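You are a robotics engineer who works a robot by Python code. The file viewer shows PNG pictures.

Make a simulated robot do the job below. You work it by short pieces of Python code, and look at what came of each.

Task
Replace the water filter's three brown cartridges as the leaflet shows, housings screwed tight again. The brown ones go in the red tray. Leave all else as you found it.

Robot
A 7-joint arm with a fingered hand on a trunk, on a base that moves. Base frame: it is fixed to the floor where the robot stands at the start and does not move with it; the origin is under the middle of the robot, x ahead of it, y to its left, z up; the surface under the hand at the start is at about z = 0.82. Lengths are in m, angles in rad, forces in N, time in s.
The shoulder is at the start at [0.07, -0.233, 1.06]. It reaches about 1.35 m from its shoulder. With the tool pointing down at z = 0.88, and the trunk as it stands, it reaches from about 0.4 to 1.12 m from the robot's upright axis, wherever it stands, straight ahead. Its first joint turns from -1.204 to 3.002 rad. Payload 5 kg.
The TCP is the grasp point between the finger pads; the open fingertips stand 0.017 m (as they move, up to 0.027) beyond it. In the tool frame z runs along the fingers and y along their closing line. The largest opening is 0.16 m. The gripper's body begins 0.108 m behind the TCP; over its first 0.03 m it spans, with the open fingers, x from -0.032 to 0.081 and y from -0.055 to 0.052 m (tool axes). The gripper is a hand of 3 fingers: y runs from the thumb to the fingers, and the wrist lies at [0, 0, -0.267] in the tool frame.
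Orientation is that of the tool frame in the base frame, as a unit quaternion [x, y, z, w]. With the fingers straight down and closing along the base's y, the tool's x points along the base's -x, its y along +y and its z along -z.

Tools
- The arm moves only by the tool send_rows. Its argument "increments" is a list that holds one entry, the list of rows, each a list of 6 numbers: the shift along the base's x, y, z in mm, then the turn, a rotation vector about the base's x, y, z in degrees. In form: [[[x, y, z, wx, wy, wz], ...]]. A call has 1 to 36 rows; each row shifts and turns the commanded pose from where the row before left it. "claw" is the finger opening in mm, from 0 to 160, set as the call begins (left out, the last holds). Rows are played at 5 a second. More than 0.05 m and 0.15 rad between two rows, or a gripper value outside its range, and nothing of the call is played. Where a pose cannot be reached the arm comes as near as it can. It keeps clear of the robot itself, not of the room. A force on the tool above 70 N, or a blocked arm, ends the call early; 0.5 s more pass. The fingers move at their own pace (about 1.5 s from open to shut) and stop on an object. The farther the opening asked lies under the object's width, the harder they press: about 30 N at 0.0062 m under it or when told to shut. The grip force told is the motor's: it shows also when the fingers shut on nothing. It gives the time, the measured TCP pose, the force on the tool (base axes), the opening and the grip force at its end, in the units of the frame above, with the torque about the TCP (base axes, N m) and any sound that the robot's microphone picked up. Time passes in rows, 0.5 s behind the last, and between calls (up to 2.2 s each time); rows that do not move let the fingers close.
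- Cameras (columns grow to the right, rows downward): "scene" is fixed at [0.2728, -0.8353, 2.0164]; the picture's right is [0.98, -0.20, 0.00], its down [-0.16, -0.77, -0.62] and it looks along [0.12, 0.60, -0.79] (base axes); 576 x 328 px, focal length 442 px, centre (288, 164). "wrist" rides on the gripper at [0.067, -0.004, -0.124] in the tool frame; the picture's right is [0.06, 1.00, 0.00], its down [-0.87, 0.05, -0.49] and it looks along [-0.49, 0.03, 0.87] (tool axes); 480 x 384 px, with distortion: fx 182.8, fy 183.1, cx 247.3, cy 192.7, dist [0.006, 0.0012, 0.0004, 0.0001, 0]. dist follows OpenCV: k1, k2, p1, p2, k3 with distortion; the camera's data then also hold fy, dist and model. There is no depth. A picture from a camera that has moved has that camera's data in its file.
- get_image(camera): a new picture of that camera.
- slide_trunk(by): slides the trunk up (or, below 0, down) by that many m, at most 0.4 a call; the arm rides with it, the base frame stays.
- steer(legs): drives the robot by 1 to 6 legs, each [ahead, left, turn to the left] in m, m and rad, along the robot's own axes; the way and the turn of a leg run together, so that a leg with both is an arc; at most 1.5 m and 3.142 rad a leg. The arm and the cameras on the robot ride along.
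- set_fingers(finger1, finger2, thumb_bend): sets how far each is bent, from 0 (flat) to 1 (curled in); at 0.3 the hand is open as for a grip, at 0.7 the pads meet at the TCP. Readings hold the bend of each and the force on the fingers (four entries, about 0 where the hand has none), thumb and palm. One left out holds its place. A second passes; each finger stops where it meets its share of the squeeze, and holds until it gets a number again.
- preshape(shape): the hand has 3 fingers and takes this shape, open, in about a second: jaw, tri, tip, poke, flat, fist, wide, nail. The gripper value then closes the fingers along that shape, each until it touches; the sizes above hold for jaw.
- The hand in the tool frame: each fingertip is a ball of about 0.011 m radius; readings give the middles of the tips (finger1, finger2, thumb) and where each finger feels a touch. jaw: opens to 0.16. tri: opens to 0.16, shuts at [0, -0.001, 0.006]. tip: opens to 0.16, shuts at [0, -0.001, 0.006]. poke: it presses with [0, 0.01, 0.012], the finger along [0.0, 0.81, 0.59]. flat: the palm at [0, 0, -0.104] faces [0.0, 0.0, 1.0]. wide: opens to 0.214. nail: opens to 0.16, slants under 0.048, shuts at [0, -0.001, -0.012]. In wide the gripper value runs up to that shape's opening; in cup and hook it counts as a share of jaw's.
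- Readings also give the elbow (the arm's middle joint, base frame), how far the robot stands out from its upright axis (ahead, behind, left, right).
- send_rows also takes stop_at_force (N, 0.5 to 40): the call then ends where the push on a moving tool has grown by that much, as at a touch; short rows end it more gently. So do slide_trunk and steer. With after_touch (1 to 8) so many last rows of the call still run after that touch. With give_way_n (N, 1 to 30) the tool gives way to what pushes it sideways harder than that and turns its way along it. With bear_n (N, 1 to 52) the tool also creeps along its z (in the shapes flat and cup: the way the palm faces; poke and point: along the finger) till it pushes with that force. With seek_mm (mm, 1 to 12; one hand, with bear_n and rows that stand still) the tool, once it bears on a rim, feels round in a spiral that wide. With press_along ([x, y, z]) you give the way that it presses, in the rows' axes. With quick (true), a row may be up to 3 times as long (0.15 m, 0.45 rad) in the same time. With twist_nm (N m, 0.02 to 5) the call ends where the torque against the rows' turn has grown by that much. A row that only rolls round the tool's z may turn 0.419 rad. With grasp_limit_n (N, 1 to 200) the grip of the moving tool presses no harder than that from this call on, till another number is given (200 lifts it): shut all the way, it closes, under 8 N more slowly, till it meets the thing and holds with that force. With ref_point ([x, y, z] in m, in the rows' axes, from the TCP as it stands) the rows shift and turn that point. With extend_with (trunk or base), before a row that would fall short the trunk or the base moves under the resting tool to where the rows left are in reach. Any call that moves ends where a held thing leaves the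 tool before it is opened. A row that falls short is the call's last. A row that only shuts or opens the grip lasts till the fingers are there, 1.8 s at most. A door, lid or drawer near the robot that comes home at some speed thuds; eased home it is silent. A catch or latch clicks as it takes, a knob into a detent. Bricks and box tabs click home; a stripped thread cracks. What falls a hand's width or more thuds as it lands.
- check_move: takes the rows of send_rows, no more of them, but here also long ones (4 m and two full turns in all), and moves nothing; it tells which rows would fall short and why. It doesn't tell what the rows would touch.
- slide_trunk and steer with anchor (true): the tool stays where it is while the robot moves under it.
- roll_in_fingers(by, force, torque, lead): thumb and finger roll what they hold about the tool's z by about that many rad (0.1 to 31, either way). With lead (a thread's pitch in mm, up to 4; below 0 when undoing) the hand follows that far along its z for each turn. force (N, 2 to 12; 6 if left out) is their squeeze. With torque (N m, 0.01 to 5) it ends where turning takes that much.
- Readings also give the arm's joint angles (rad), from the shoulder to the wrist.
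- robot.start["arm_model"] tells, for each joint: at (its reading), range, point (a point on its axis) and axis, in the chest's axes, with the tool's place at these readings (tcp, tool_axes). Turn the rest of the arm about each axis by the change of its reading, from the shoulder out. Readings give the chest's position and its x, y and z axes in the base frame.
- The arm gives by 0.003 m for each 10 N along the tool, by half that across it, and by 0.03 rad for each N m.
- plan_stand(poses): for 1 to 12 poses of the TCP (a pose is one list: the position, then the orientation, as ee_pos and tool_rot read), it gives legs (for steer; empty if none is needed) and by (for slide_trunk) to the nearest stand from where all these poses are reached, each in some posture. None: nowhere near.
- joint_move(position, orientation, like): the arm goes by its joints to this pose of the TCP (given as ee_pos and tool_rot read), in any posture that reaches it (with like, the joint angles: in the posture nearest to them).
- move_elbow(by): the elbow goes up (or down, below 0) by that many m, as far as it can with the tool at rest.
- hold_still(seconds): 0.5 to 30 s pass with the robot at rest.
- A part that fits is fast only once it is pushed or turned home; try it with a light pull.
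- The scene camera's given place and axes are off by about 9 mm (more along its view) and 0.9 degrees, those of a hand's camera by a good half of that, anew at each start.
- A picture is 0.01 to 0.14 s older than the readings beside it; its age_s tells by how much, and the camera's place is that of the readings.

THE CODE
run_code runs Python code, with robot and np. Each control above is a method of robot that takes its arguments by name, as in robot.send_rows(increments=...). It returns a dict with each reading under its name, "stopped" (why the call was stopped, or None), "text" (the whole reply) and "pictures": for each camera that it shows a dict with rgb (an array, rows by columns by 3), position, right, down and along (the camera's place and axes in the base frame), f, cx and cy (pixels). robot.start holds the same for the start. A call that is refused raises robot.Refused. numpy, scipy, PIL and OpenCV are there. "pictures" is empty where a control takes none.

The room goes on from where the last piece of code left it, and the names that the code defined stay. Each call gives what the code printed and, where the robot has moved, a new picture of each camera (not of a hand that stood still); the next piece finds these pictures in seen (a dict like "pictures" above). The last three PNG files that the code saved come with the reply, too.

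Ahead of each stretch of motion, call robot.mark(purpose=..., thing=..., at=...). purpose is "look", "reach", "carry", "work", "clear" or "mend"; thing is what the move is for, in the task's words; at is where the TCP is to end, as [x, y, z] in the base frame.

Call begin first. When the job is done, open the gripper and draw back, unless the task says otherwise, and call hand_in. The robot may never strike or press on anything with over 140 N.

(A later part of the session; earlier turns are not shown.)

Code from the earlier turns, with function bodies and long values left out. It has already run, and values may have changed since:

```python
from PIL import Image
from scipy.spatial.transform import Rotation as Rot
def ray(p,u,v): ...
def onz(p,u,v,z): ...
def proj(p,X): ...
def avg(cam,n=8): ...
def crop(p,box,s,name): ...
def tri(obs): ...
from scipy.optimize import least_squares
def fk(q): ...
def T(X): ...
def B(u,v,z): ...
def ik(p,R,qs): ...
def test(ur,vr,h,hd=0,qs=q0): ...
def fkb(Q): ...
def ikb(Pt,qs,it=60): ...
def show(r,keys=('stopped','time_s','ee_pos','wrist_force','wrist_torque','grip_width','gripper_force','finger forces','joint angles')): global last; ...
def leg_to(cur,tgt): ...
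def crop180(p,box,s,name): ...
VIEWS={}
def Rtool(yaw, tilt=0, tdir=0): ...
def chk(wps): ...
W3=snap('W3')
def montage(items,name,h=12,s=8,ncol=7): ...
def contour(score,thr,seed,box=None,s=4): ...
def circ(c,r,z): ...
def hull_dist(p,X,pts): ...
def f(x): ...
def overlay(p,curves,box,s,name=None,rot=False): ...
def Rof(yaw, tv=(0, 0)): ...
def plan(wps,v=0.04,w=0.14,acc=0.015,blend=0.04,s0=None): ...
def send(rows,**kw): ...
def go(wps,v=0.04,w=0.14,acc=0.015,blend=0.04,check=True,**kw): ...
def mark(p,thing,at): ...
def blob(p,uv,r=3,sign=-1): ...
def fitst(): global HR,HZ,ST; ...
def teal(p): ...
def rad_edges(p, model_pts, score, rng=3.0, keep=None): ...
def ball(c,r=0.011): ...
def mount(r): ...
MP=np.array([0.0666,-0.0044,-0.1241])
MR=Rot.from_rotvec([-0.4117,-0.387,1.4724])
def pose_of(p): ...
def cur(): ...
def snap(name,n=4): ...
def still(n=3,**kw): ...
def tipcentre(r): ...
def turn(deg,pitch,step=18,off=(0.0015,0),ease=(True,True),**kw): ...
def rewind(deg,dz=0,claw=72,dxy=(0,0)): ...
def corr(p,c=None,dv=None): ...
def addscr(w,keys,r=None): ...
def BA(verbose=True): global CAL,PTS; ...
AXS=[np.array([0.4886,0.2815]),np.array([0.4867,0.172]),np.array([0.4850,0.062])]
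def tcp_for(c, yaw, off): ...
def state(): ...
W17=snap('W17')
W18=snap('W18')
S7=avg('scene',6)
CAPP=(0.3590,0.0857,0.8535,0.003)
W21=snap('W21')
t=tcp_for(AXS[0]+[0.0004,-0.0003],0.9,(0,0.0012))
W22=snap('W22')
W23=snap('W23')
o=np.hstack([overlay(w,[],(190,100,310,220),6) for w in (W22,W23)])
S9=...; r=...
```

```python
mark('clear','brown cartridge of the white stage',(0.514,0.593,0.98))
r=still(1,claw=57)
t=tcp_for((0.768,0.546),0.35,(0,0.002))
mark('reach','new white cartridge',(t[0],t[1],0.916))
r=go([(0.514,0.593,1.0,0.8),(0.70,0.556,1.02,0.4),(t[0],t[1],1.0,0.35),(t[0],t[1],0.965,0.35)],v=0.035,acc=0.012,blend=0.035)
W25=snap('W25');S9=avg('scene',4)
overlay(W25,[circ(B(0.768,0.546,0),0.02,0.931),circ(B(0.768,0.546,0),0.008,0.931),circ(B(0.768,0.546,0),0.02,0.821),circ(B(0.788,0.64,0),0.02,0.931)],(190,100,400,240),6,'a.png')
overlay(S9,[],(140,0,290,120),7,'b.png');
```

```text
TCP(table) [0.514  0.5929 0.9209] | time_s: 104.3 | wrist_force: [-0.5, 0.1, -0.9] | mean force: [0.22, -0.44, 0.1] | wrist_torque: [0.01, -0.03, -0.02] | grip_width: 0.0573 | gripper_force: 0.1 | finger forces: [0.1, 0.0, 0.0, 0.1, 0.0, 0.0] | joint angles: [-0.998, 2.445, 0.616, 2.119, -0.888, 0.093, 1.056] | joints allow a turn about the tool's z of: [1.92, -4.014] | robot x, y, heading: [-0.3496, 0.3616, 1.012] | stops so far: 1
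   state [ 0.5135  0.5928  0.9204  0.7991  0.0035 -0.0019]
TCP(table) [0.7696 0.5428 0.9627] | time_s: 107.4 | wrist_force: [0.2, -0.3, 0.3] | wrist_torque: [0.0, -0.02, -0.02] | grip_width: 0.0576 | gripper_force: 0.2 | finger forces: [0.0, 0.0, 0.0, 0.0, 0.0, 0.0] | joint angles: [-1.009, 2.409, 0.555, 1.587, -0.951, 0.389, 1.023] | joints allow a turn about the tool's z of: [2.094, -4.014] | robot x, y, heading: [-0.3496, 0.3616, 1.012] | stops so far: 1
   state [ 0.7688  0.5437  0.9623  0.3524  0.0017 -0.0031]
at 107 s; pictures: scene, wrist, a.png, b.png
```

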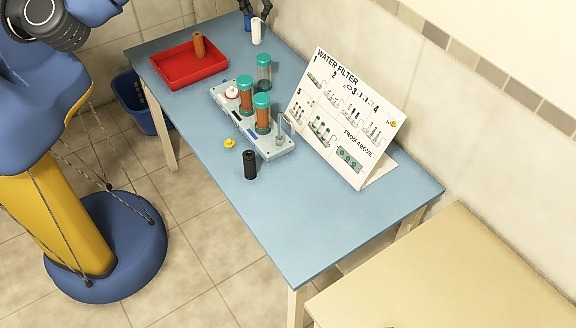

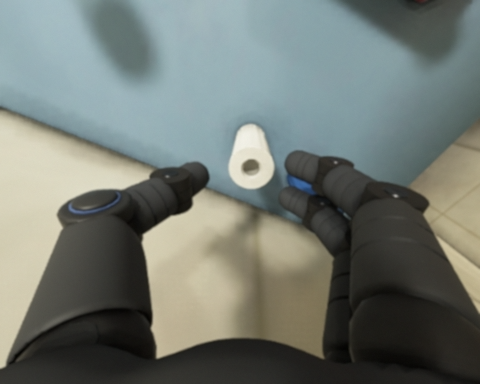

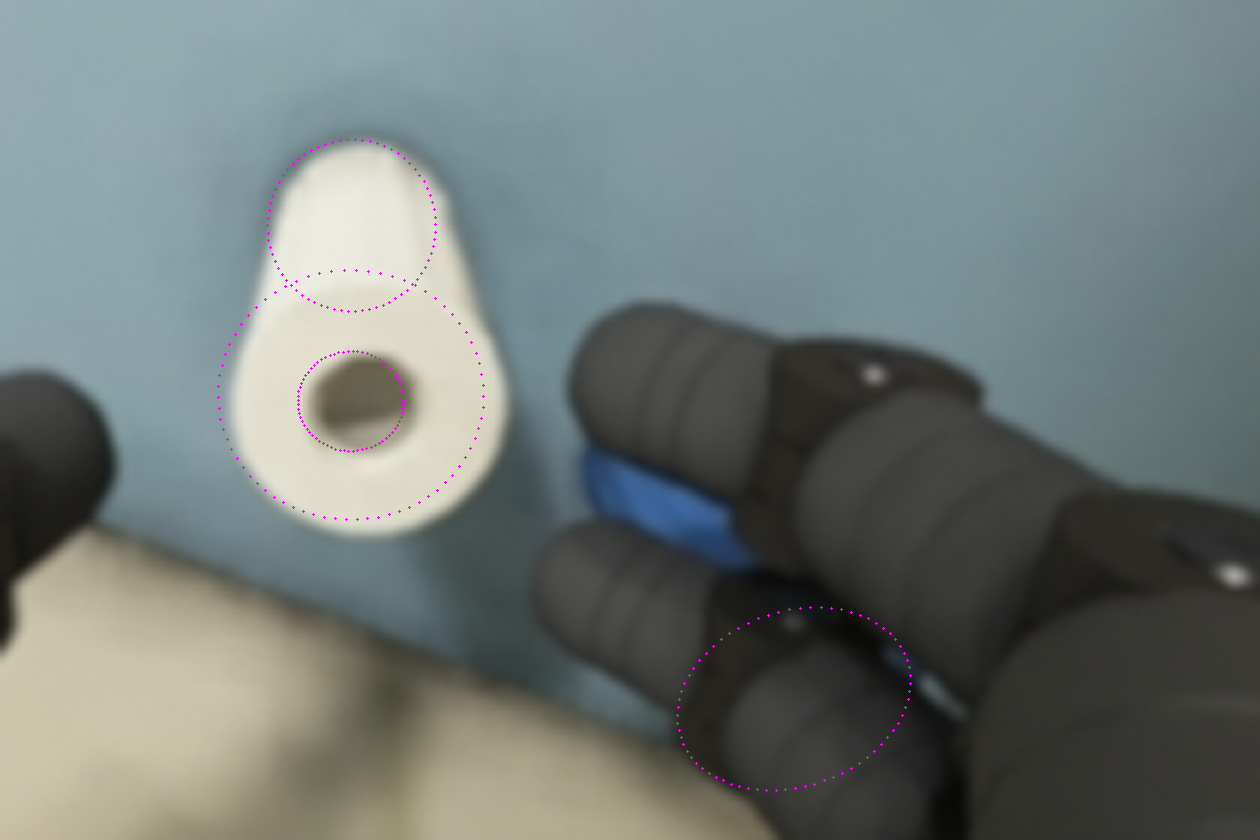

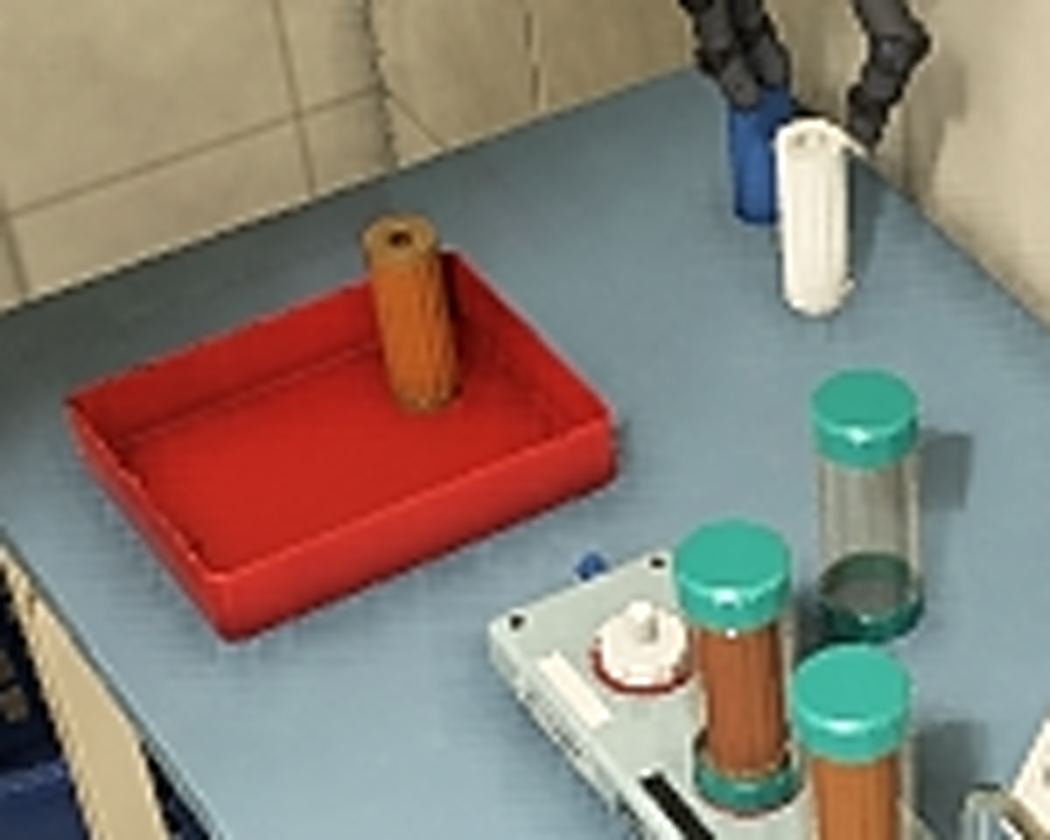

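```python
def toolcam(p):
    q=dict(p);A=MR.as_matrix();q['position']=MP.copy();q['right'],q['down'],q['along']=A.T;q['dv']=None;return corr(q)
def intool(p,u,v,zt): return onz(toolcam(p),u,v,zt)
def fitcyl(p,c0,r,z0,z1,score,keep=None,rng=3.5,free_z=False):
    c=np.array(c0[:2],float);dz=0
    for it in range(3):
        E=rad_edges(p,np.r_[circ(c,r,z0+dz),circ(c,r,z1+dz)],score,rng=rng,keep=keep);q=corr(p)
        f=lambda x:np.r_[hull_dist(q,np.r_[circ(x[:2],r,z0+x[2]),circ(x[:2],r,z1+x[2])],E)-x[3],x[2]/(0.01 if free_z else 0.0003),x[3]/0.2]
        s=least_squares(f,np.r_[c,dz,0],loss='soft_l1',f_scale=0.4,x_scale=0.01);c=s.x[:2];dz=s.x[2]
    return np.r_[c,z1+dz],s.x[3],float(np.sqrt(np.mean(s.fun**2))),len(E)
print(intool(W23,250.3,194.5,-0.016),intool(W22,250,194.5,-0.016))
g=W25['rgb'].astype(float)[...,0]
c,b,e,n=fitcyl(W25,B(0.7675,0.5485,0),0.0205,0.821,0.932,g,free_z=True);print(T(c),b,e,n)
print(Rot.from_quat(W25['q']).inv().apply(c-W25['ee']),T(W25['ee']))
overlay(W25,[circ(c,0.0205,c[2]),circ(c,0.008,c[2]),circ(c,0.0205,c[2]-0.111)],(210,110,300,200),9,'a.png');
print(T(onz(corr(W25),100,141.5,0.82)),T(onz(corr(W25),270,212,0.82)))
```

```text
[-0.002  0.003 -0.016] [-0.002   0.0028 -0.016 ]
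[0.7683 0.549  0.9323] -0.02001545412088739 0.18431107586491655 88
[-0.0017  0.0041  0.0296] [0.7681 0.5446 0.9619]
[0.8604 0.3523 0.82  ] [0.8716 0.6349 0.82  ]
at 107 s; pictures: a.png
```

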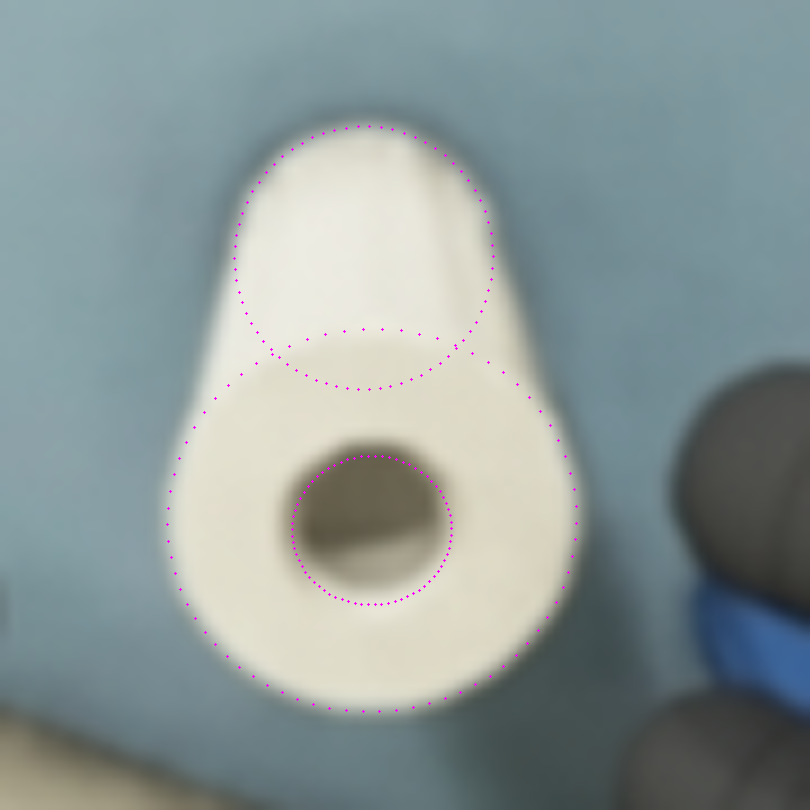

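```python
def rel(wps,**kw):
    s=state();return go([tuple(s[:4]+np.r_[w,[0]*(4-len(w))])+tuple(s[4:]*kw.get('keep',0.5)) for w in wps],**{k:v for k,v in kw.items() if k!='keep'})
def delta_for(p,c,off):
    # table-frame shift that brings point c (as seen in view p) to tool position off, for an upright tool
    R=Rot.from_quat(p['q']);o=R.apply([off[0],off[1],0]);o[2]=-off[2];return T(c-p['ee']-o)
d=delta_for(W25,c,(-0.001,0.0028,-0.016));print(d)
r=rel([(d[0],d[1],-0.012),d],v=0.018,acc=0.007,blend=0.01,check=False)
r=still(1,claw=25,grasp_limit_n=25)
if r['gripper_force']<20: r=still(2)
print(r['fingertips'],tipcentre(r))
W26=snap('W26')
mark('carry','new white cartridge',(0.489,0.28,0.967))
t=tcp_for(AXS[0],0.9,(-0.0006,0.002));s=state()
r=go([(s[0],s[1],0.97,0.35),(0.70,0.50,1.05,0.5),(0.52,0.36,1.05,0.85),(t[0],t[1],1.04,0.9),(t[0],t[1],1.005,0.9)],v=0.04,acc=0.012,blend=0.05)
W27=snap('W27');S9=avg('scene',4)
o=np.hstack([overlay(w,[],(190,100,310,220),6) for w in (W23,W26,W27)]);Image.fromarray(o).save('a.png')
overlay(S9,[],(205,40,265,110),12,'b.png');
```

```text
[ 0.0003  0.0013 -0.0456]
TCP(table) [0.7701 0.5444 0.9181] | time_s: 108.8 | wrist_force: [0.7, 0.4, 0.7] | wrist_torque: [-0.02, 0.01, 0.02] | grip_width: 0.0576 | gripper_force: 0.2 | finger forces: [0.1, 0.0, 0.1, 0.0, 0.0, 0.0] | joint angles: [-1.073, 2.414, 0.553, 1.567, -0.902, 0.356, 1.031] | joints allow a turn about the tool's z of: [1.92, -4.189] | robot x, y, heading: [-0.3496, 0.3616, 1.012] | stops so far: 1
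   state [ 0.7695  0.5444  0.9179  0.3543  0.0017 -0.0028]
TCP(table) [0.7701 0.5445 0.918 ] | time_s: 110.3 | wrist_force: [0.1, -0.4, -0.3] | mean force: [0.23, 0.09, 0.07] | wrist_torque: [0.01, 0.0, 0.0] | grip_width: 0.0318 | gripper_force: 17.1 | finger forces: [7.2, 8.2, 0.1, 0.0, 15.8, 0.0] | touch: [[0.0098, 0.0185, 0.0064], [-0.0115, 0.021, 0.006], [-0.0011, -0.0168, 0.0036]] | joint angles: [-1.072, 2.414, 0.553, 1.569, -0.902, 0.356, 1.031] | joints allow a turn about the tool's z of: [1.92, -4.189] | robot x, y, heading: [-0.3496, 0.3616, 1.012] | stops so far: 1
   state [ 0.7695  0.5444  0.9178  0.3543  0.002  -0.0026]
TCP(table) [0.7701 0.5445 0.918 ] | time_s: 110.8 | wrist_force: [-0.4, -0.5, 0.1] | mean force: [0.15, -0.01, -0.4] | wrist_torque: [0.02, 0.01, 0.0] | grip_width: 0.0318 | gripper_force: 17.3 | finger forces: [7.2, 8.2, 0.1, 0.0, 15.8, 0.1] | touch: [[0.0103, 0.0187, 0.0068], [-0.0105, 0.021, 0.006], [-0.0003, -0.0164, 0.0035]] | joint angles: [-1.072, 2.414, 0.553, 1.569, -0.902, 0.356, 1.031] | joints allow a turn about the tool's z of: [1.92, -4.189] | robot x, y, heading: [-0.3496, 0.3616, 1.012] | stops so far: 1
   state [ 0.7695  0.5444  0.9178  0.3543  0.0021 -0.0026]
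[[0.0141, 0.0256, 0.006], [-0.0156, 0.0291, 0.0059], [0.0001, -0.0247, 0.0049]] (array([-0.0036,  0.0034]), np.float64(0.02835828493375629))
TCP(table) [0.4897 0.2789 1.005 ] | time_s: 115.4 | wrist_force: [-0.2, -0.2, -1.8] | wrist_torque: [0.03, 0.02, 0.01] | grip_width: 0.0311 | gripper_force: 25.5 | finger forces: [9.7, 11.8, 0.0, 0.0, 21.6, 0.1] | touch: [[0.01, 0.0187, 0.0059], [-0.0105, 0.0208, 0.0061], [-0.0014, -0.0163, 0.0039]] | joint angles: [0.007, 1.836, -0.12, 2.347, -1.307, 0.112, 0.485] | joints allow a turn about the tool's z of: [2.443, -3.491] | robot x, y, heading: [-0.3496, 0.3616, 1.012] | stops so far: 1
   state [ 0.4903  0.2787  1.0055  0.8962 -0.0064  0.0007]
at 115 s; pictures: scene, wrist, b.png
```

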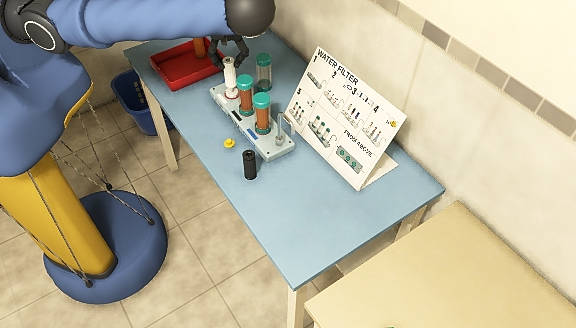

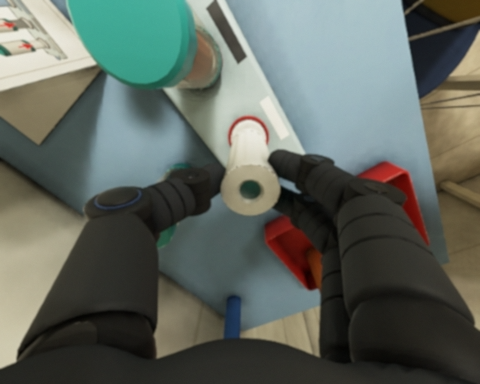

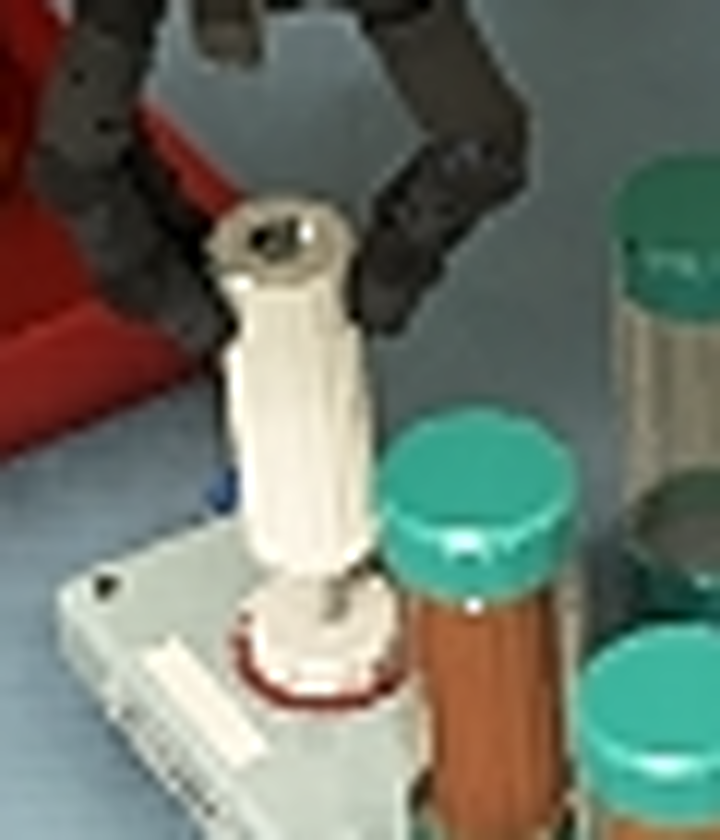

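```python
def red(p):
    a=p['rgb'].astype(float);return a[...,0]-a[...,1]
def ringfit(p,c0,half=True,r=0.0292,z=0.858):
    # outer edge of the red ring, near side only
    q=corr(p);cu=proj(q,np.r_[c0[:2],z])
    keep=(lambda a,b:b[1]<0.15) if half else None
    return fitcyl(p,c0,r,z-0.001,z,red(p),keep=keep,rng=3)
def tilt_model(p,top,bot,r=0.0205): return np.r_[circ(top,r,top[2]),circ(bot,r,bot[2])]
for w in ('W13','W14','W16','W18','W21','W22','W23','W27'):
    p=VIEWS[w];c,b,e,n=ringfit(p,B(*AXS[0],0));print(w,T(c),round(b,2),round(e,2),n,'tool',Rot.from_quat(p['q']).inv().apply(c-p['ee']))
def inhand(p,top,bot,r=0.0205):
    R=Rot.from_quat(p['q']);f=lambda c,r:p['ee']+R.apply(circ(c,r,c[2]))
    return [f(top,r),f(top,0.008),f(bot,r)]
o=np.hstack([overlay(W23,inhand(W23,(-0.001,0.003,-0.0175),(-0.001,0.002,0.0935)),(205,105,295,230),6),overlay(W26,inhand(W26,(-0.001,0.003,-0.015),(-0.001,0.003,0.096)),(205,105,295,230),6),overlay(W27,inhand(W27,(-0.001,0.003,-0.015),(-0.001,0.003,0.096)),(205,105,295,230),6)]);Image.fromarray(o).save('a.png')
```

```text
W13 [0.488  0.2818 0.858 ] 0.42 0.39 32 tool [0.0015 0.0008 0.1859]
W14 [0.4886 0.28   0.858 ] 0.35 0.33 35 tool [-0.0002  0.0038  0.1431]
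W16 [0.4882 0.2803 0.858 ] 0.38 0.34 35 tool [-0.0001  0.0021  0.1481]
W18 [0.4891 0.2801 0.858 ] 0.42 0.38 33 tool [-0.0003  0.0032  0.1784]
W21 [0.4897 0.2808 0.858 ] 0.37 0.34 35 tool [0.0013 0.0017 0.15  ]
W22 [0.4896 0.2827 0.858 ] 0.28 0.26 39 tool [-0.0026 -0.      0.1085]
W23 [0.4892 0.2822 0.858 ] 0.4 0.35 37 tool [-0.0022  0.0005  0.1315]
W27 [0.4896 0.2807 0.858 ] 0.46 0.4 35 tool [-0.0014  0.0017  0.148 ]
at 115 s; pictures: a.png
```

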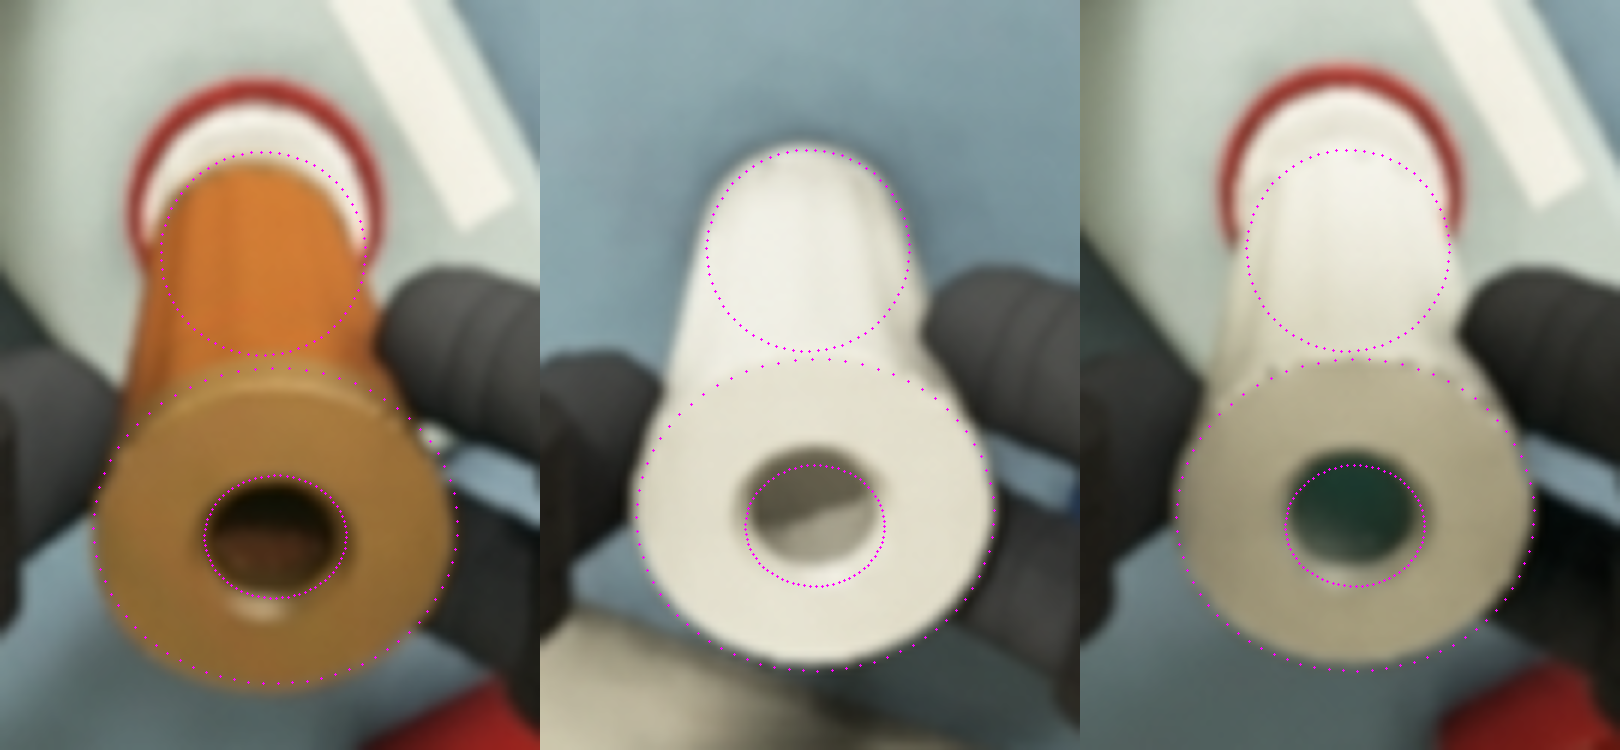

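```python
def toolvec(x,y): 
    R=cur()[1];o=R.apply([x,y,0]);o[2]=0;return o
def lower(dxy,dist,force=4,step=5,**kw):
    n=int(np.ceil(dist/step));rows=[[0,0,-dist/n,0,0,0] for i in range(n)]
    rows[0][0],rows[0][1]=float(dxy[0]*1000),float(dxy[1]*1000)
    return send(rows,stop_at_force=force,**kw)
mark('work','seat the new white cartridge',(0.489,0.28,0.968))
r=lower(toolvec(-0.0012,-0.0008),44,force=5)
W28=snap('W28');S9=avg('scene',4)
o=np.hstack([overlay(w,[],(205,105,295,230),6) for w in (W22,W28)]);Image.fromarray(o).save('a.png')
overlay(S9,[],(205,40,265,110),12,'b.png');
```

```text
TCP(table) [0.4915 0.28   0.9703] | time_s: 117.8 | wrist_force: [-0.2, -0.4, 1.6] | wrist_torque: [0.0, -0.03, -0.01] | grip_width: 0.0317 | gripper_force: 25.1 | finger forces: [10.4, 13.5, 0.1, 0.0, 23.5, 0.0] | touch: [[0.0096, 0.0189, 0.0046], [-0.0112, 0.0213, 0.0061], [-0.001, -0.0171, 0.004]] | joint angles: [-0.094, 1.85, -0.129, 2.335, -1.22, 0.051, 0.48] | joints allow a turn about the tool's z of: [2.443, -3.491] | robot x, y, heading: [-0.3496, 0.3616, 1.012] | stops so far: 1 | stopped in row 9: the force on the tool changed by as much as was asked; the commanded pose now lies on the row's line, as far along as the tool got
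   state [ 0.4915  0.28    0.9702  0.8966 -0.0071  0.0005]
at 118 s; pictures: scene, wrist, a.png, b.png
```

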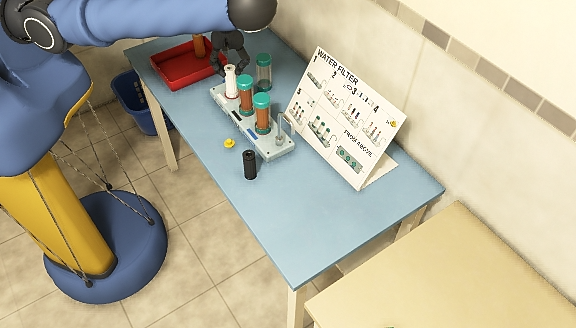

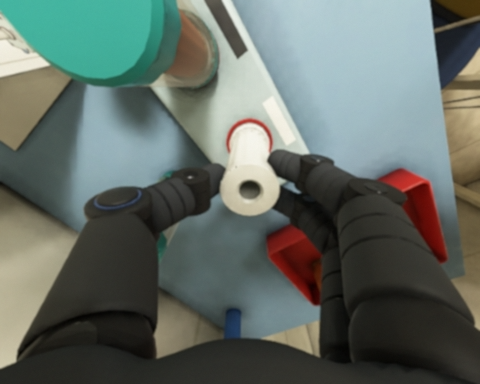

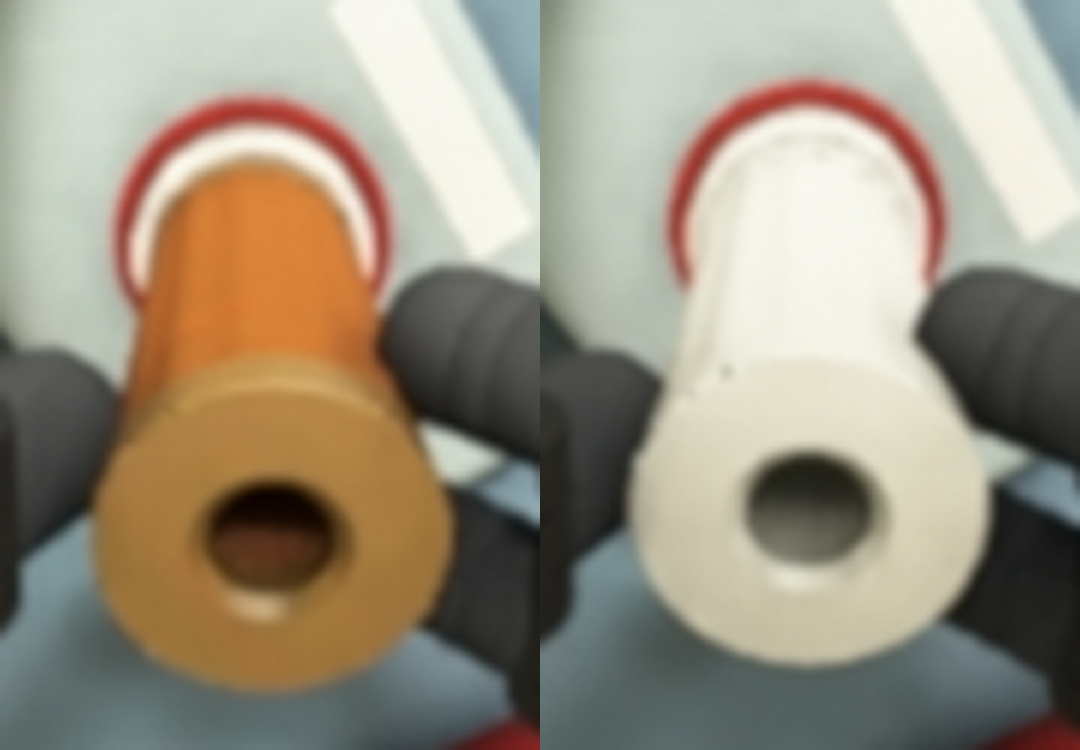

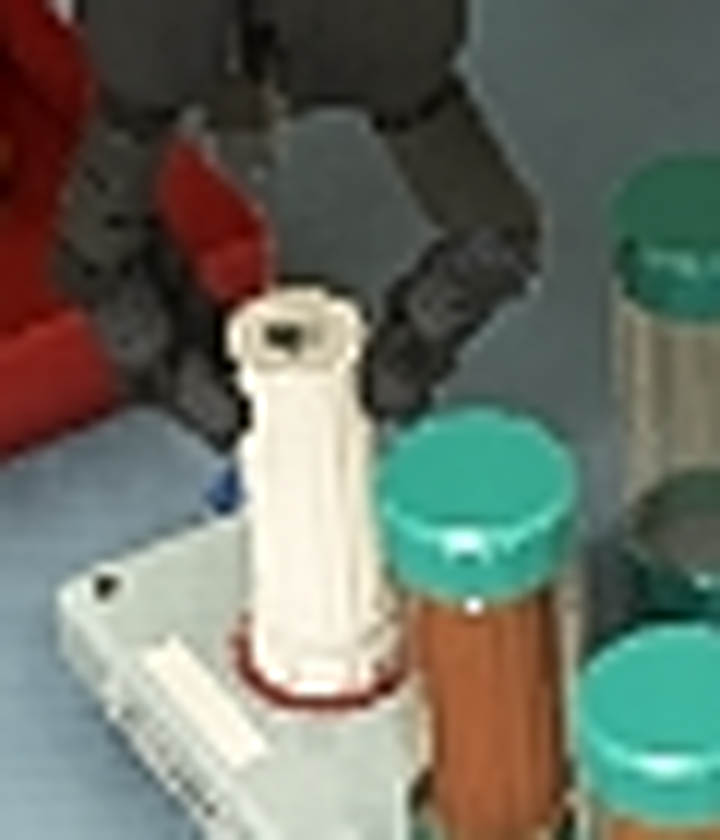

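```python
r=send([[0,0,-1,0,0,0]]*5,stop_at_force=8)
W29=snap('W29')
for w in ('W22','W28','W29'):
    p=VIEWS[w];c,b,e,n=fitcyl(p,B(*AXS[0],0),0.0295,0.857,0.858,red(p),keep=lambda a,b:b[1]<0.15,rng=3,free_z=True);print(w,T(c),round(b,2),round(e,2),n,'tool',Rot.from_quat(p['q']).inv().apply(c-p['ee']))
o=np.hstack([overlay(w,[],(205,105,295,230),6) for w in (W28,W29)]);Image.fromarray(o).save('a.png')
```

```text
TCP(table) [0.4911 0.2804 0.9703] | time_s: 119.2 | wrist_force: [-0.4, -0.2, 1.7] | wrist_torque: [-0.03, -0.08, -0.04] | grip_width: 0.0317 | gripper_force: 24.7 | finger forces: [10.3, 13.6, 0.1, 0.0, 23.7, 0.0] | touch: [[0.0098, 0.0195, 0.005], [-0.0109, 0.021, 0.0059], [-0.0014, -0.0173, 0.0035]] | joint angles: [-0.098, 1.85, -0.124, 2.335, -1.22, 0.049, 0.482] | joints allow a turn about the tool's z of: [2.443, -3.491] | robot x, y, heading: [-0.3496, 0.3616, 1.012] | stops so far: 1 | stopped in row 4: the force on the tool changed by as much as was asked; the commanded pose now lies on the row's line, as far along as the tool got
   state [ 0.4912  0.2808  0.9701  0.8971 -0.0065  0.0015]
W22 [0.4894 0.2824 0.861 ] 0.01 0.09 41 tool [-0.0023 -0.      0.1055]
W28 [0.4883 0.2813 0.862 ] 0.01 0.1 41 tool [0.0005 0.0028 0.1081]
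W29 [0.4886 0.2824 0.8612] 0.01 0.09 41 tool [0.0004 0.0022 0.1087]
at 119 s; pictures: scene, wrist, a.png
```

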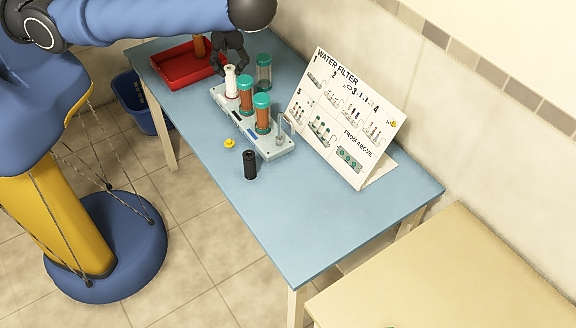

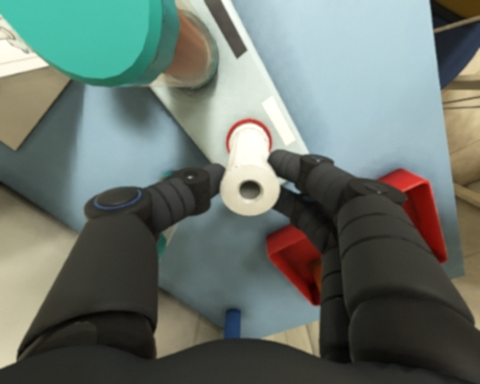

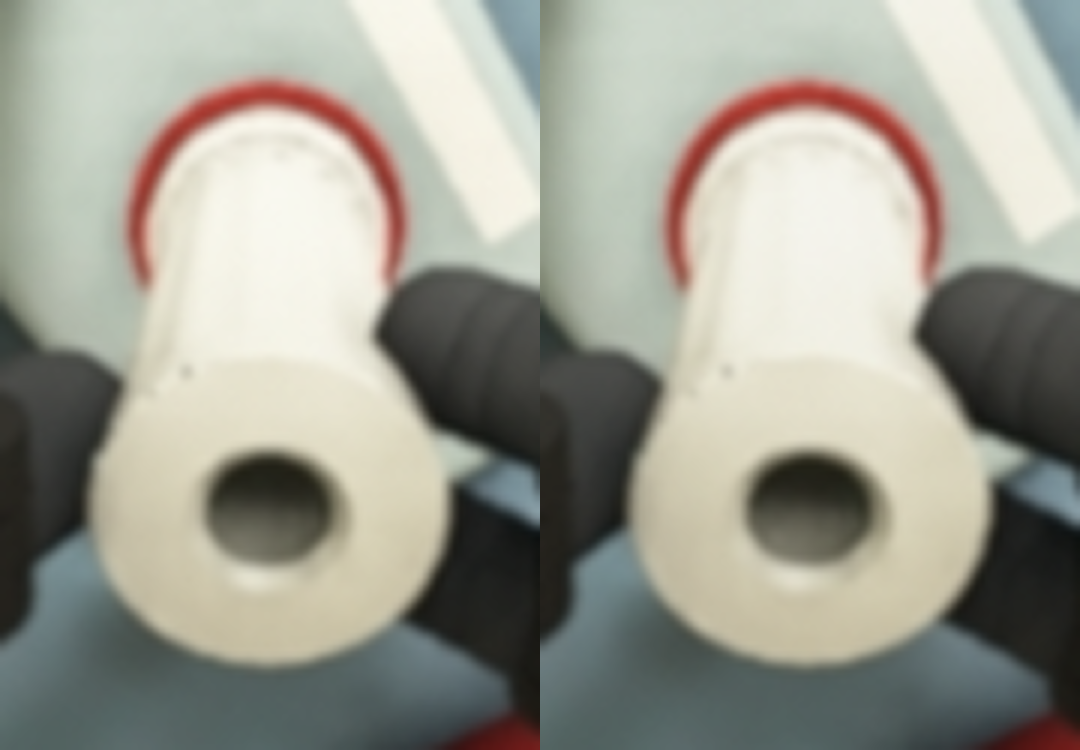

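```python
mark('clear','new white cartridge',(0.49,0.28,1.03))
r=still(1,claw=55)
mark('reach','yellow cap',CAPP)
r=go([(0.491,0.2805,1.06,0.85),(0.37,0.11,1.065,0.1),(CAPP[0],CAPP[1],0.97,0.0),(CAPP[0],CAPP[1],0.89,0.0)],v=0.04,acc=0.013,blend=0.05)
W30=snap('W30');S10=avg('scene',4)
def yel(p):
    a=p['rgb'].astype(float);return (a[...,0]+a[...,1])/2-a[...,2]
def capfit(p,c0,ztop,**kw): return fitcyl(p,c0,0.0192,ztop-0.003,ztop,yel(p),**kw)
for w,c0,z in (('W13',B(*AXS[0],0),0.986),('W30',B(0.359,0.090,0),0.833)):
    p=VIEWS[w];c,b,e,n=capfit(p,c0,z);print(w,T(c),round(b,2),round(e,2),n,'tool',Rot.from_quat(p['q']).inv().apply(c-p['ee']))
overlay(W30,[circ(c,0.0192,0.833),circ(c,0.009,0.849)],(205,115,295,205),9,'a.png');
```

```text
TCP(table) [0.4917 0.2803 0.9691] | time_s: 120.3 | wrist_force: [0.5, -0.2, 0.3] | mean force: [0.11, 0.01, 0.88] | wrist_torque: [0.02, -0.01, 0.01] | grip_width: 0.0555 | gripper_force: 0.1 | finger forces: [0.0, 0.0, 0.0, 0.0, 0.1, 0.0] | joint angles: [-0.098, 1.85, -0.126, 2.335, -1.22, 0.049, 0.48] | joints allow a turn about the tool's z of: [2.443, -3.491] | robot x, y, heading: [-0.3496, 0.3616, 1.012] | stops so far: 1
   state [ 0.4914  0.2808  0.9694  0.8972 -0.0074  0.0024]
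TCP(table) [0.359  0.0853 0.889 ] | time_s: 123.9 | wrist_force: [0.6, -0.7, 0.1] | wrist_torque: [0.01, 0.0, 0.01] | grip_width: 0.0549 | gripper_force: 0.0 | finger forces: [0.1, 0.0, 0.0, 0.1, 0.0, 0.0] | joint angles: [0.489, 2.114, -1.274, 2.435, -0.745, -0.162, 0.951] | joints allow a turn about the tool's z of: [1.92, -3.84] | robot x, y, heading: [-0.3496, 0.3616, 1.012] | stops so far: 1
   state [ 0.3579  0.0853  0.8893 -0.0001  0.0056 -0.0033]
W13 [0.4889 0.282  0.986 ] -0.05 0.33 59 tool [0.0007 0.0001 0.0579]
W30 [0.3592 0.0895 0.833 ] -0.21 0.18 58 tool [-0.0021  0.0043  0.0566]
at 124 s; pictures: scene, wrist, a.png
```

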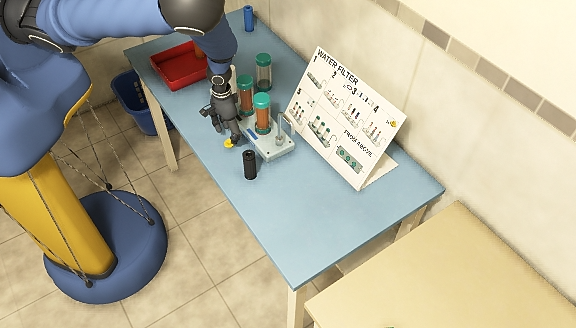

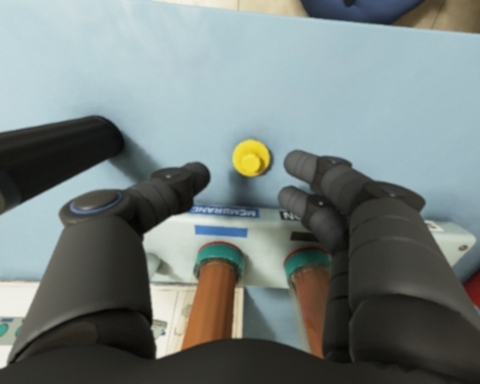

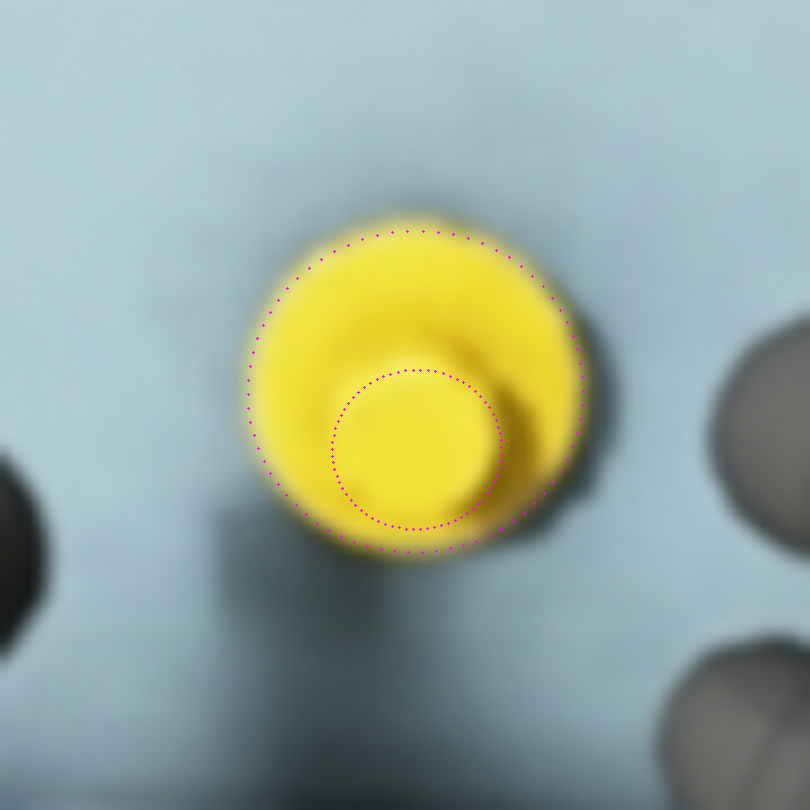

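```python
d=delta_for(W30,c,(-0.001,0.0045,0.0205));print(d)
r=rel([d],v=0.015,acc=0.006,check=False,claw=27)
r=still(5,claw=0,grasp_limit_n=14);print(r['fingertips'],tipcentre(r))
W31=snap('W31')
o=np.hstack([overlay(w,[],(205,130,295,220),8) for w in (W17,W31)]);Image.fromarray(o).save('a.png')
if r['gripper_force']>8 and r['grip_width']<0.008:
    t=tcp_for(AXS[0],0.3,(-0.0008,0.0042))
    mark('carry','yellow cap onto the white cartridge',(t[0],t[1],1.006))
    r=go([(0.359,0.086,0.97,0.0),(0.37,0.13,1.07,0.08),(t[0],t[1],1.075,0.3),(t[0],t[1],1.035,0.3)],v=0.04,acc=0.012,blend=0.05)
    W32=snap('W32');S10=avg('scene',4)
    o=np.hstack([overlay(w,[],(205,105,295,215),8) for w in (W18,W32)]);Image.fromarray(o).save('b.png')
    o=np.hstack([overlay(w,[],(210,40,250,105),14) for w in (S7,S10)]);Image.fromarray(o).save('c.png')
```

```text
[ 0.0014 -0.0004 -0.0361]
TCP(table) [0.3601 0.0854 0.8527] | time_s: 125.4 | wrist_force: [-0.2, 0.1, -0.2] | wrist_torque: [-0.01, -0.02, -0.01] | grip_width: 0.0262 | gripper_force: 0.0 | finger forces: [0.0, 0.0, 0.2, 0.1, 0.0, 0.0] | joint angles: [0.473, 2.049, -1.318, 2.4, -0.712, -0.213, 0.932] | joints allow a turn about the tool's z of: [2.094, -3.84] | robot x, y, heading: [-0.3496, 0.3616, 1.012] | stops so far: 1
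   state [ 0.3598  0.086   0.8538  0.0002  0.0035 -0.0017]
TCP(table) [0.36   0.0854 0.8528] | time_s: 127.1 | wrist_force: [0.1, -0.3, 0.4] | mean force: [-0.09, -0.14, 0.09] | wrist_torque: [0.04, 0.01, 0.01] | grip_width: 0.0055 | gripper_force: 14.2 | finger forces: [7.5, 5.9, 0.0, 0.1, 9.9, 0.0] | touch: [[0.009, 0.0088, 0.0065], [-0.0075, 0.0077, 0.0053], [0.0001, -0.0047, 0.0059]] | joint angles: [0.473, 2.051, -1.318, 2.4, -0.712, -0.213, 0.932] | joints allow a turn about the tool's z of: [2.094, -3.84] | robot x, y, heading: [-0.3496, 0.3616, 1.012] | stops so far: 1
   state [ 0.3597  0.086   0.8539  0.0002  0.0036 -0.0019]
[[0.0145, 0.0105, 0.0057], [-0.0157, 0.0103, 0.0049], [0.0002, -0.0131, 0.004]] (array([-0.0006,  0.0035]), np.float64(0.016606567011454552))
TCP(table) [0.4898 0.2772 1.0358] | time_s: 132.4 | wrist_force: [-0.9, -0.8, -0.2] | wrist_torque: [-0.03, 0.02, -0.01] | grip_width: 0.0048 | gripper_force: 14.4 | finger forces: [8.9, 7.5, 0.0, 0.0, 9.4, 0.0] | touch: [[0.009, 0.0082, 0.006], [-0.0079, 0.0085, 0.0062], [0.0001, -0.0026, 0.0061]] | joint angles: [-0.079, 2.22, -0.281, 2.365, -0.864, 0.209, 1.114] | joints allow a turn about the tool's z of: [1.92, -4.014] | robot x, y, heading: [-0.3496, 0.3616, 1.012] | stops so far: 1
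   state [ 0.4901  0.2765  1.036   0.2975 -0.0022 -0.0001]
at 132 s; pictures: scene, wrist, a.png, b.png, c.png
```

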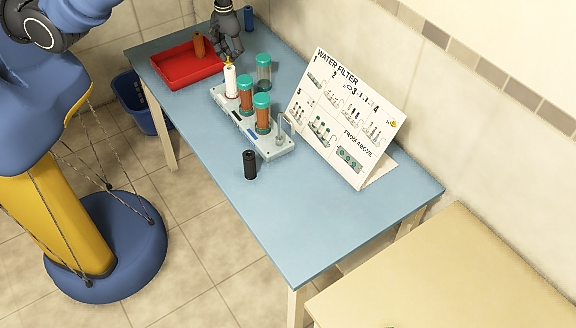

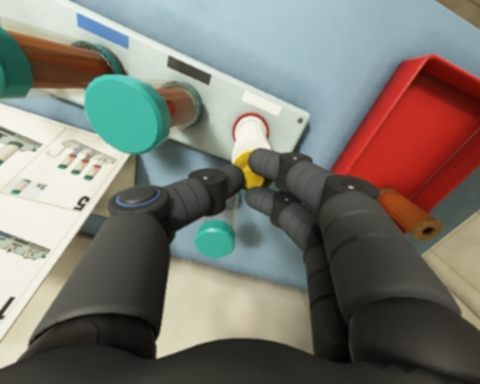

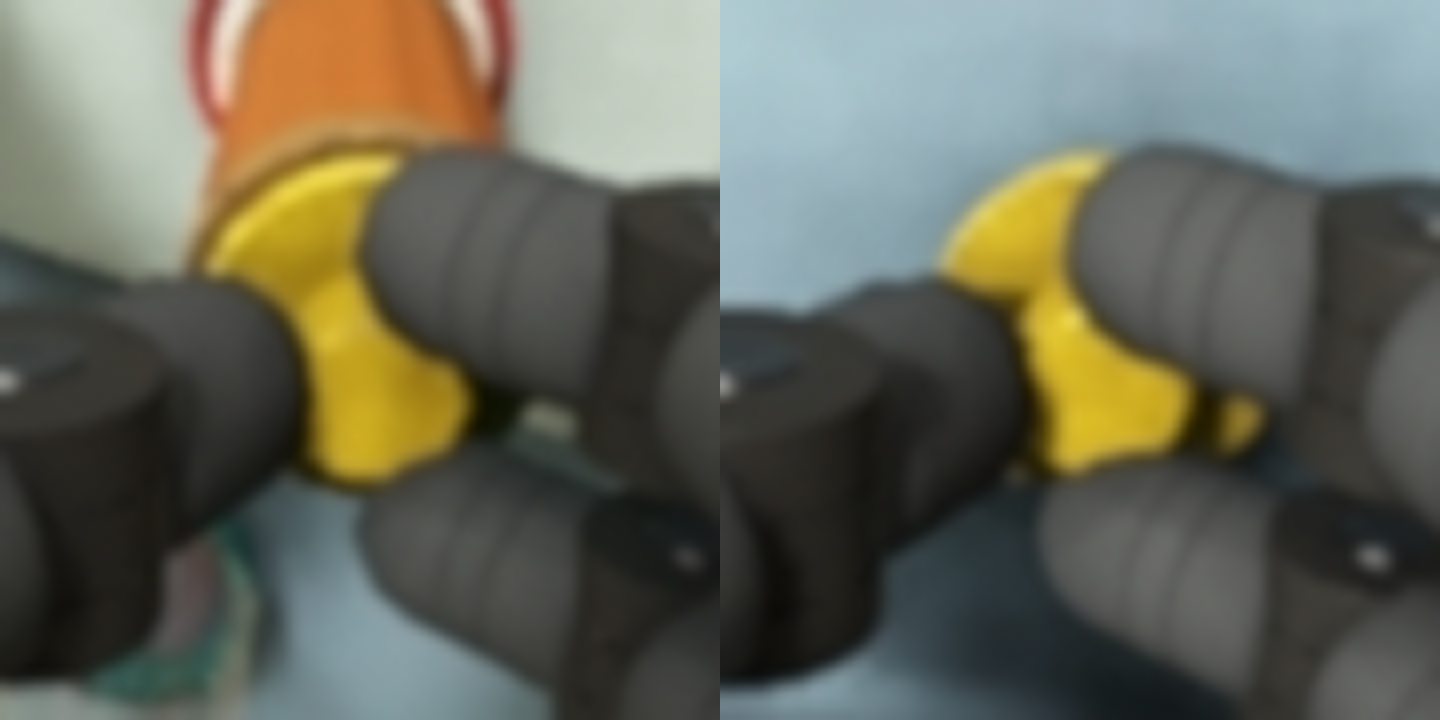

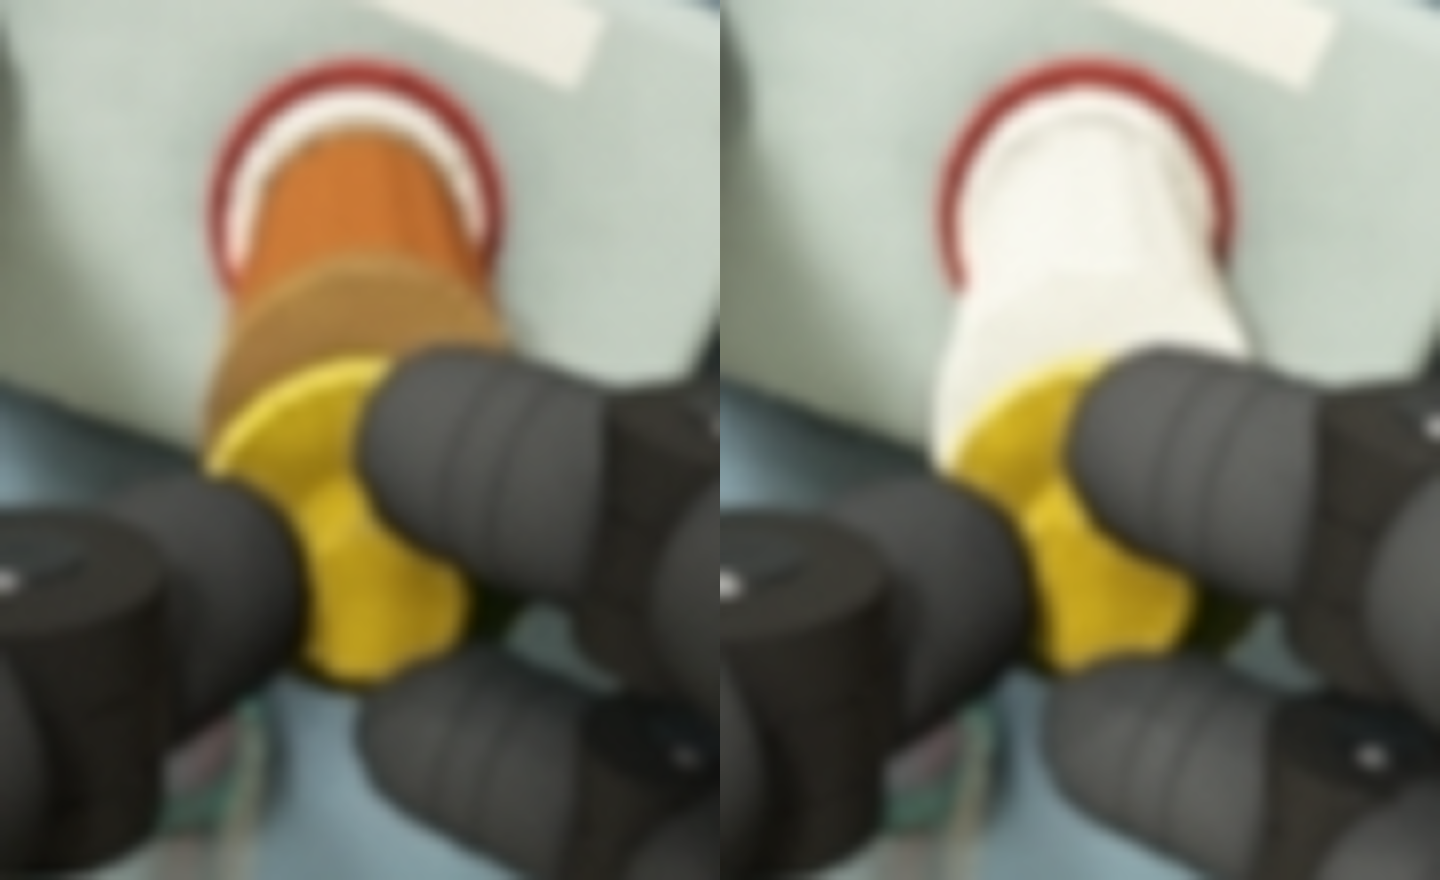

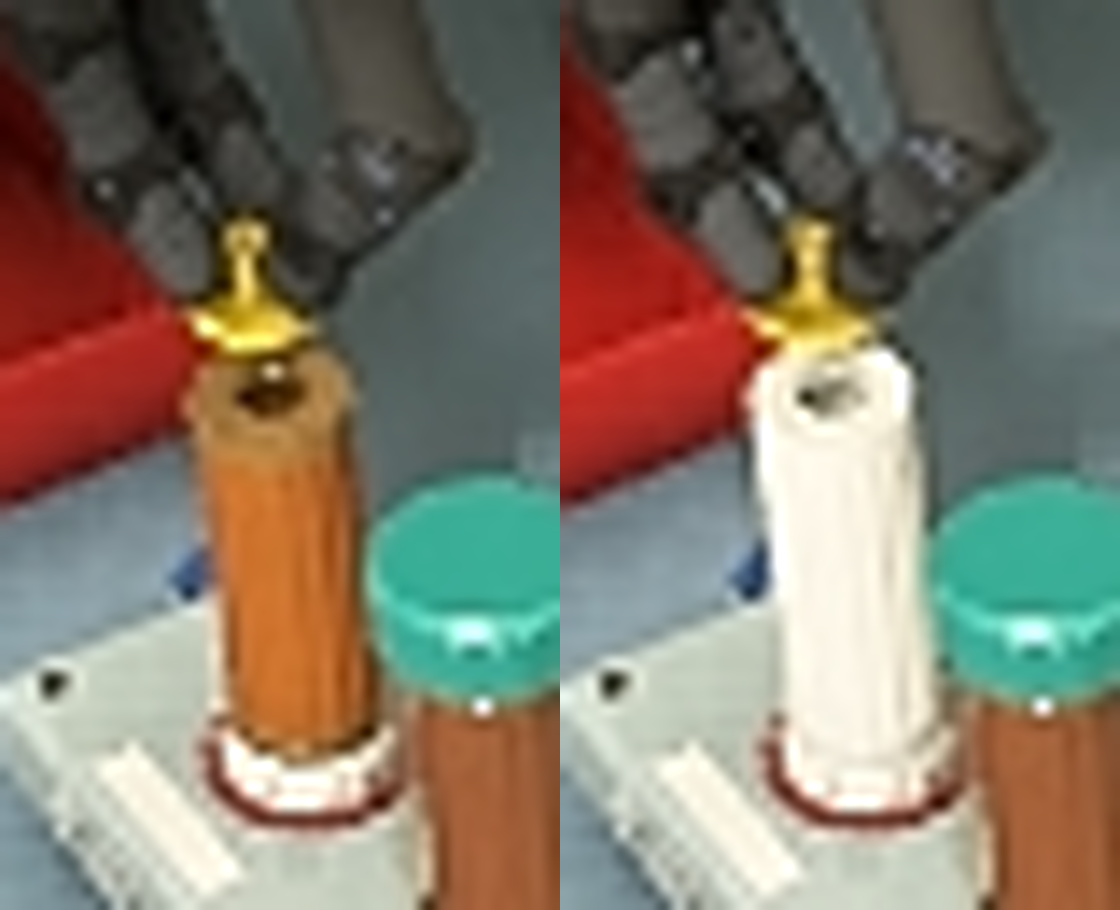

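```python
mark('work','seat the yellow cap',(0.49,0.277,1.006))
r=lower(toolvec(0,-0.0007),36,force=3.5,step=4)
W33=snap('W33');S10=avg('scene',4)
o=np.hstack([overlay(w,[],(205,105,295,215),8) for w in (W17,W33)]);Image.fromarray(o).save('b.png')
```

```text
TCP(table) [0.4908 0.2754 1.0063] | time_s: 134.8 | wrist_force: [-0.6, 0.5, 3.0] | wrist_torque: [-0.02, 0.0, 0.02] | grip_width: 0.0049 | gripper_force: 14.1 | finger forces: [9.5, 8.5, 0.0, 0.0, 11.3, 0.0] | touch: [[0.0092, 0.0078, 0.0059], [-0.0083, 0.0075, 0.0056], [-0.0006, -0.003, 0.0057]] | joint angles: [-0.134, 2.19, -0.283, 2.36, -0.848, 0.154, 1.11] | joints allow a turn about the tool's z of: [1.92, -4.014] | robot x, y, heading: [-0.3496, 0.3616, 1.012] | stops so far: 1 | stopped in row 9: the force on the tool changed by as much as was asked; the commanded pose now lies on the row's line, as far along as the tool got
   state [ 0.4905  0.2751  1.0061  0.2984 -0.004  -0.0002]
at 135 s; pictures: scene, wrist, b.png
```

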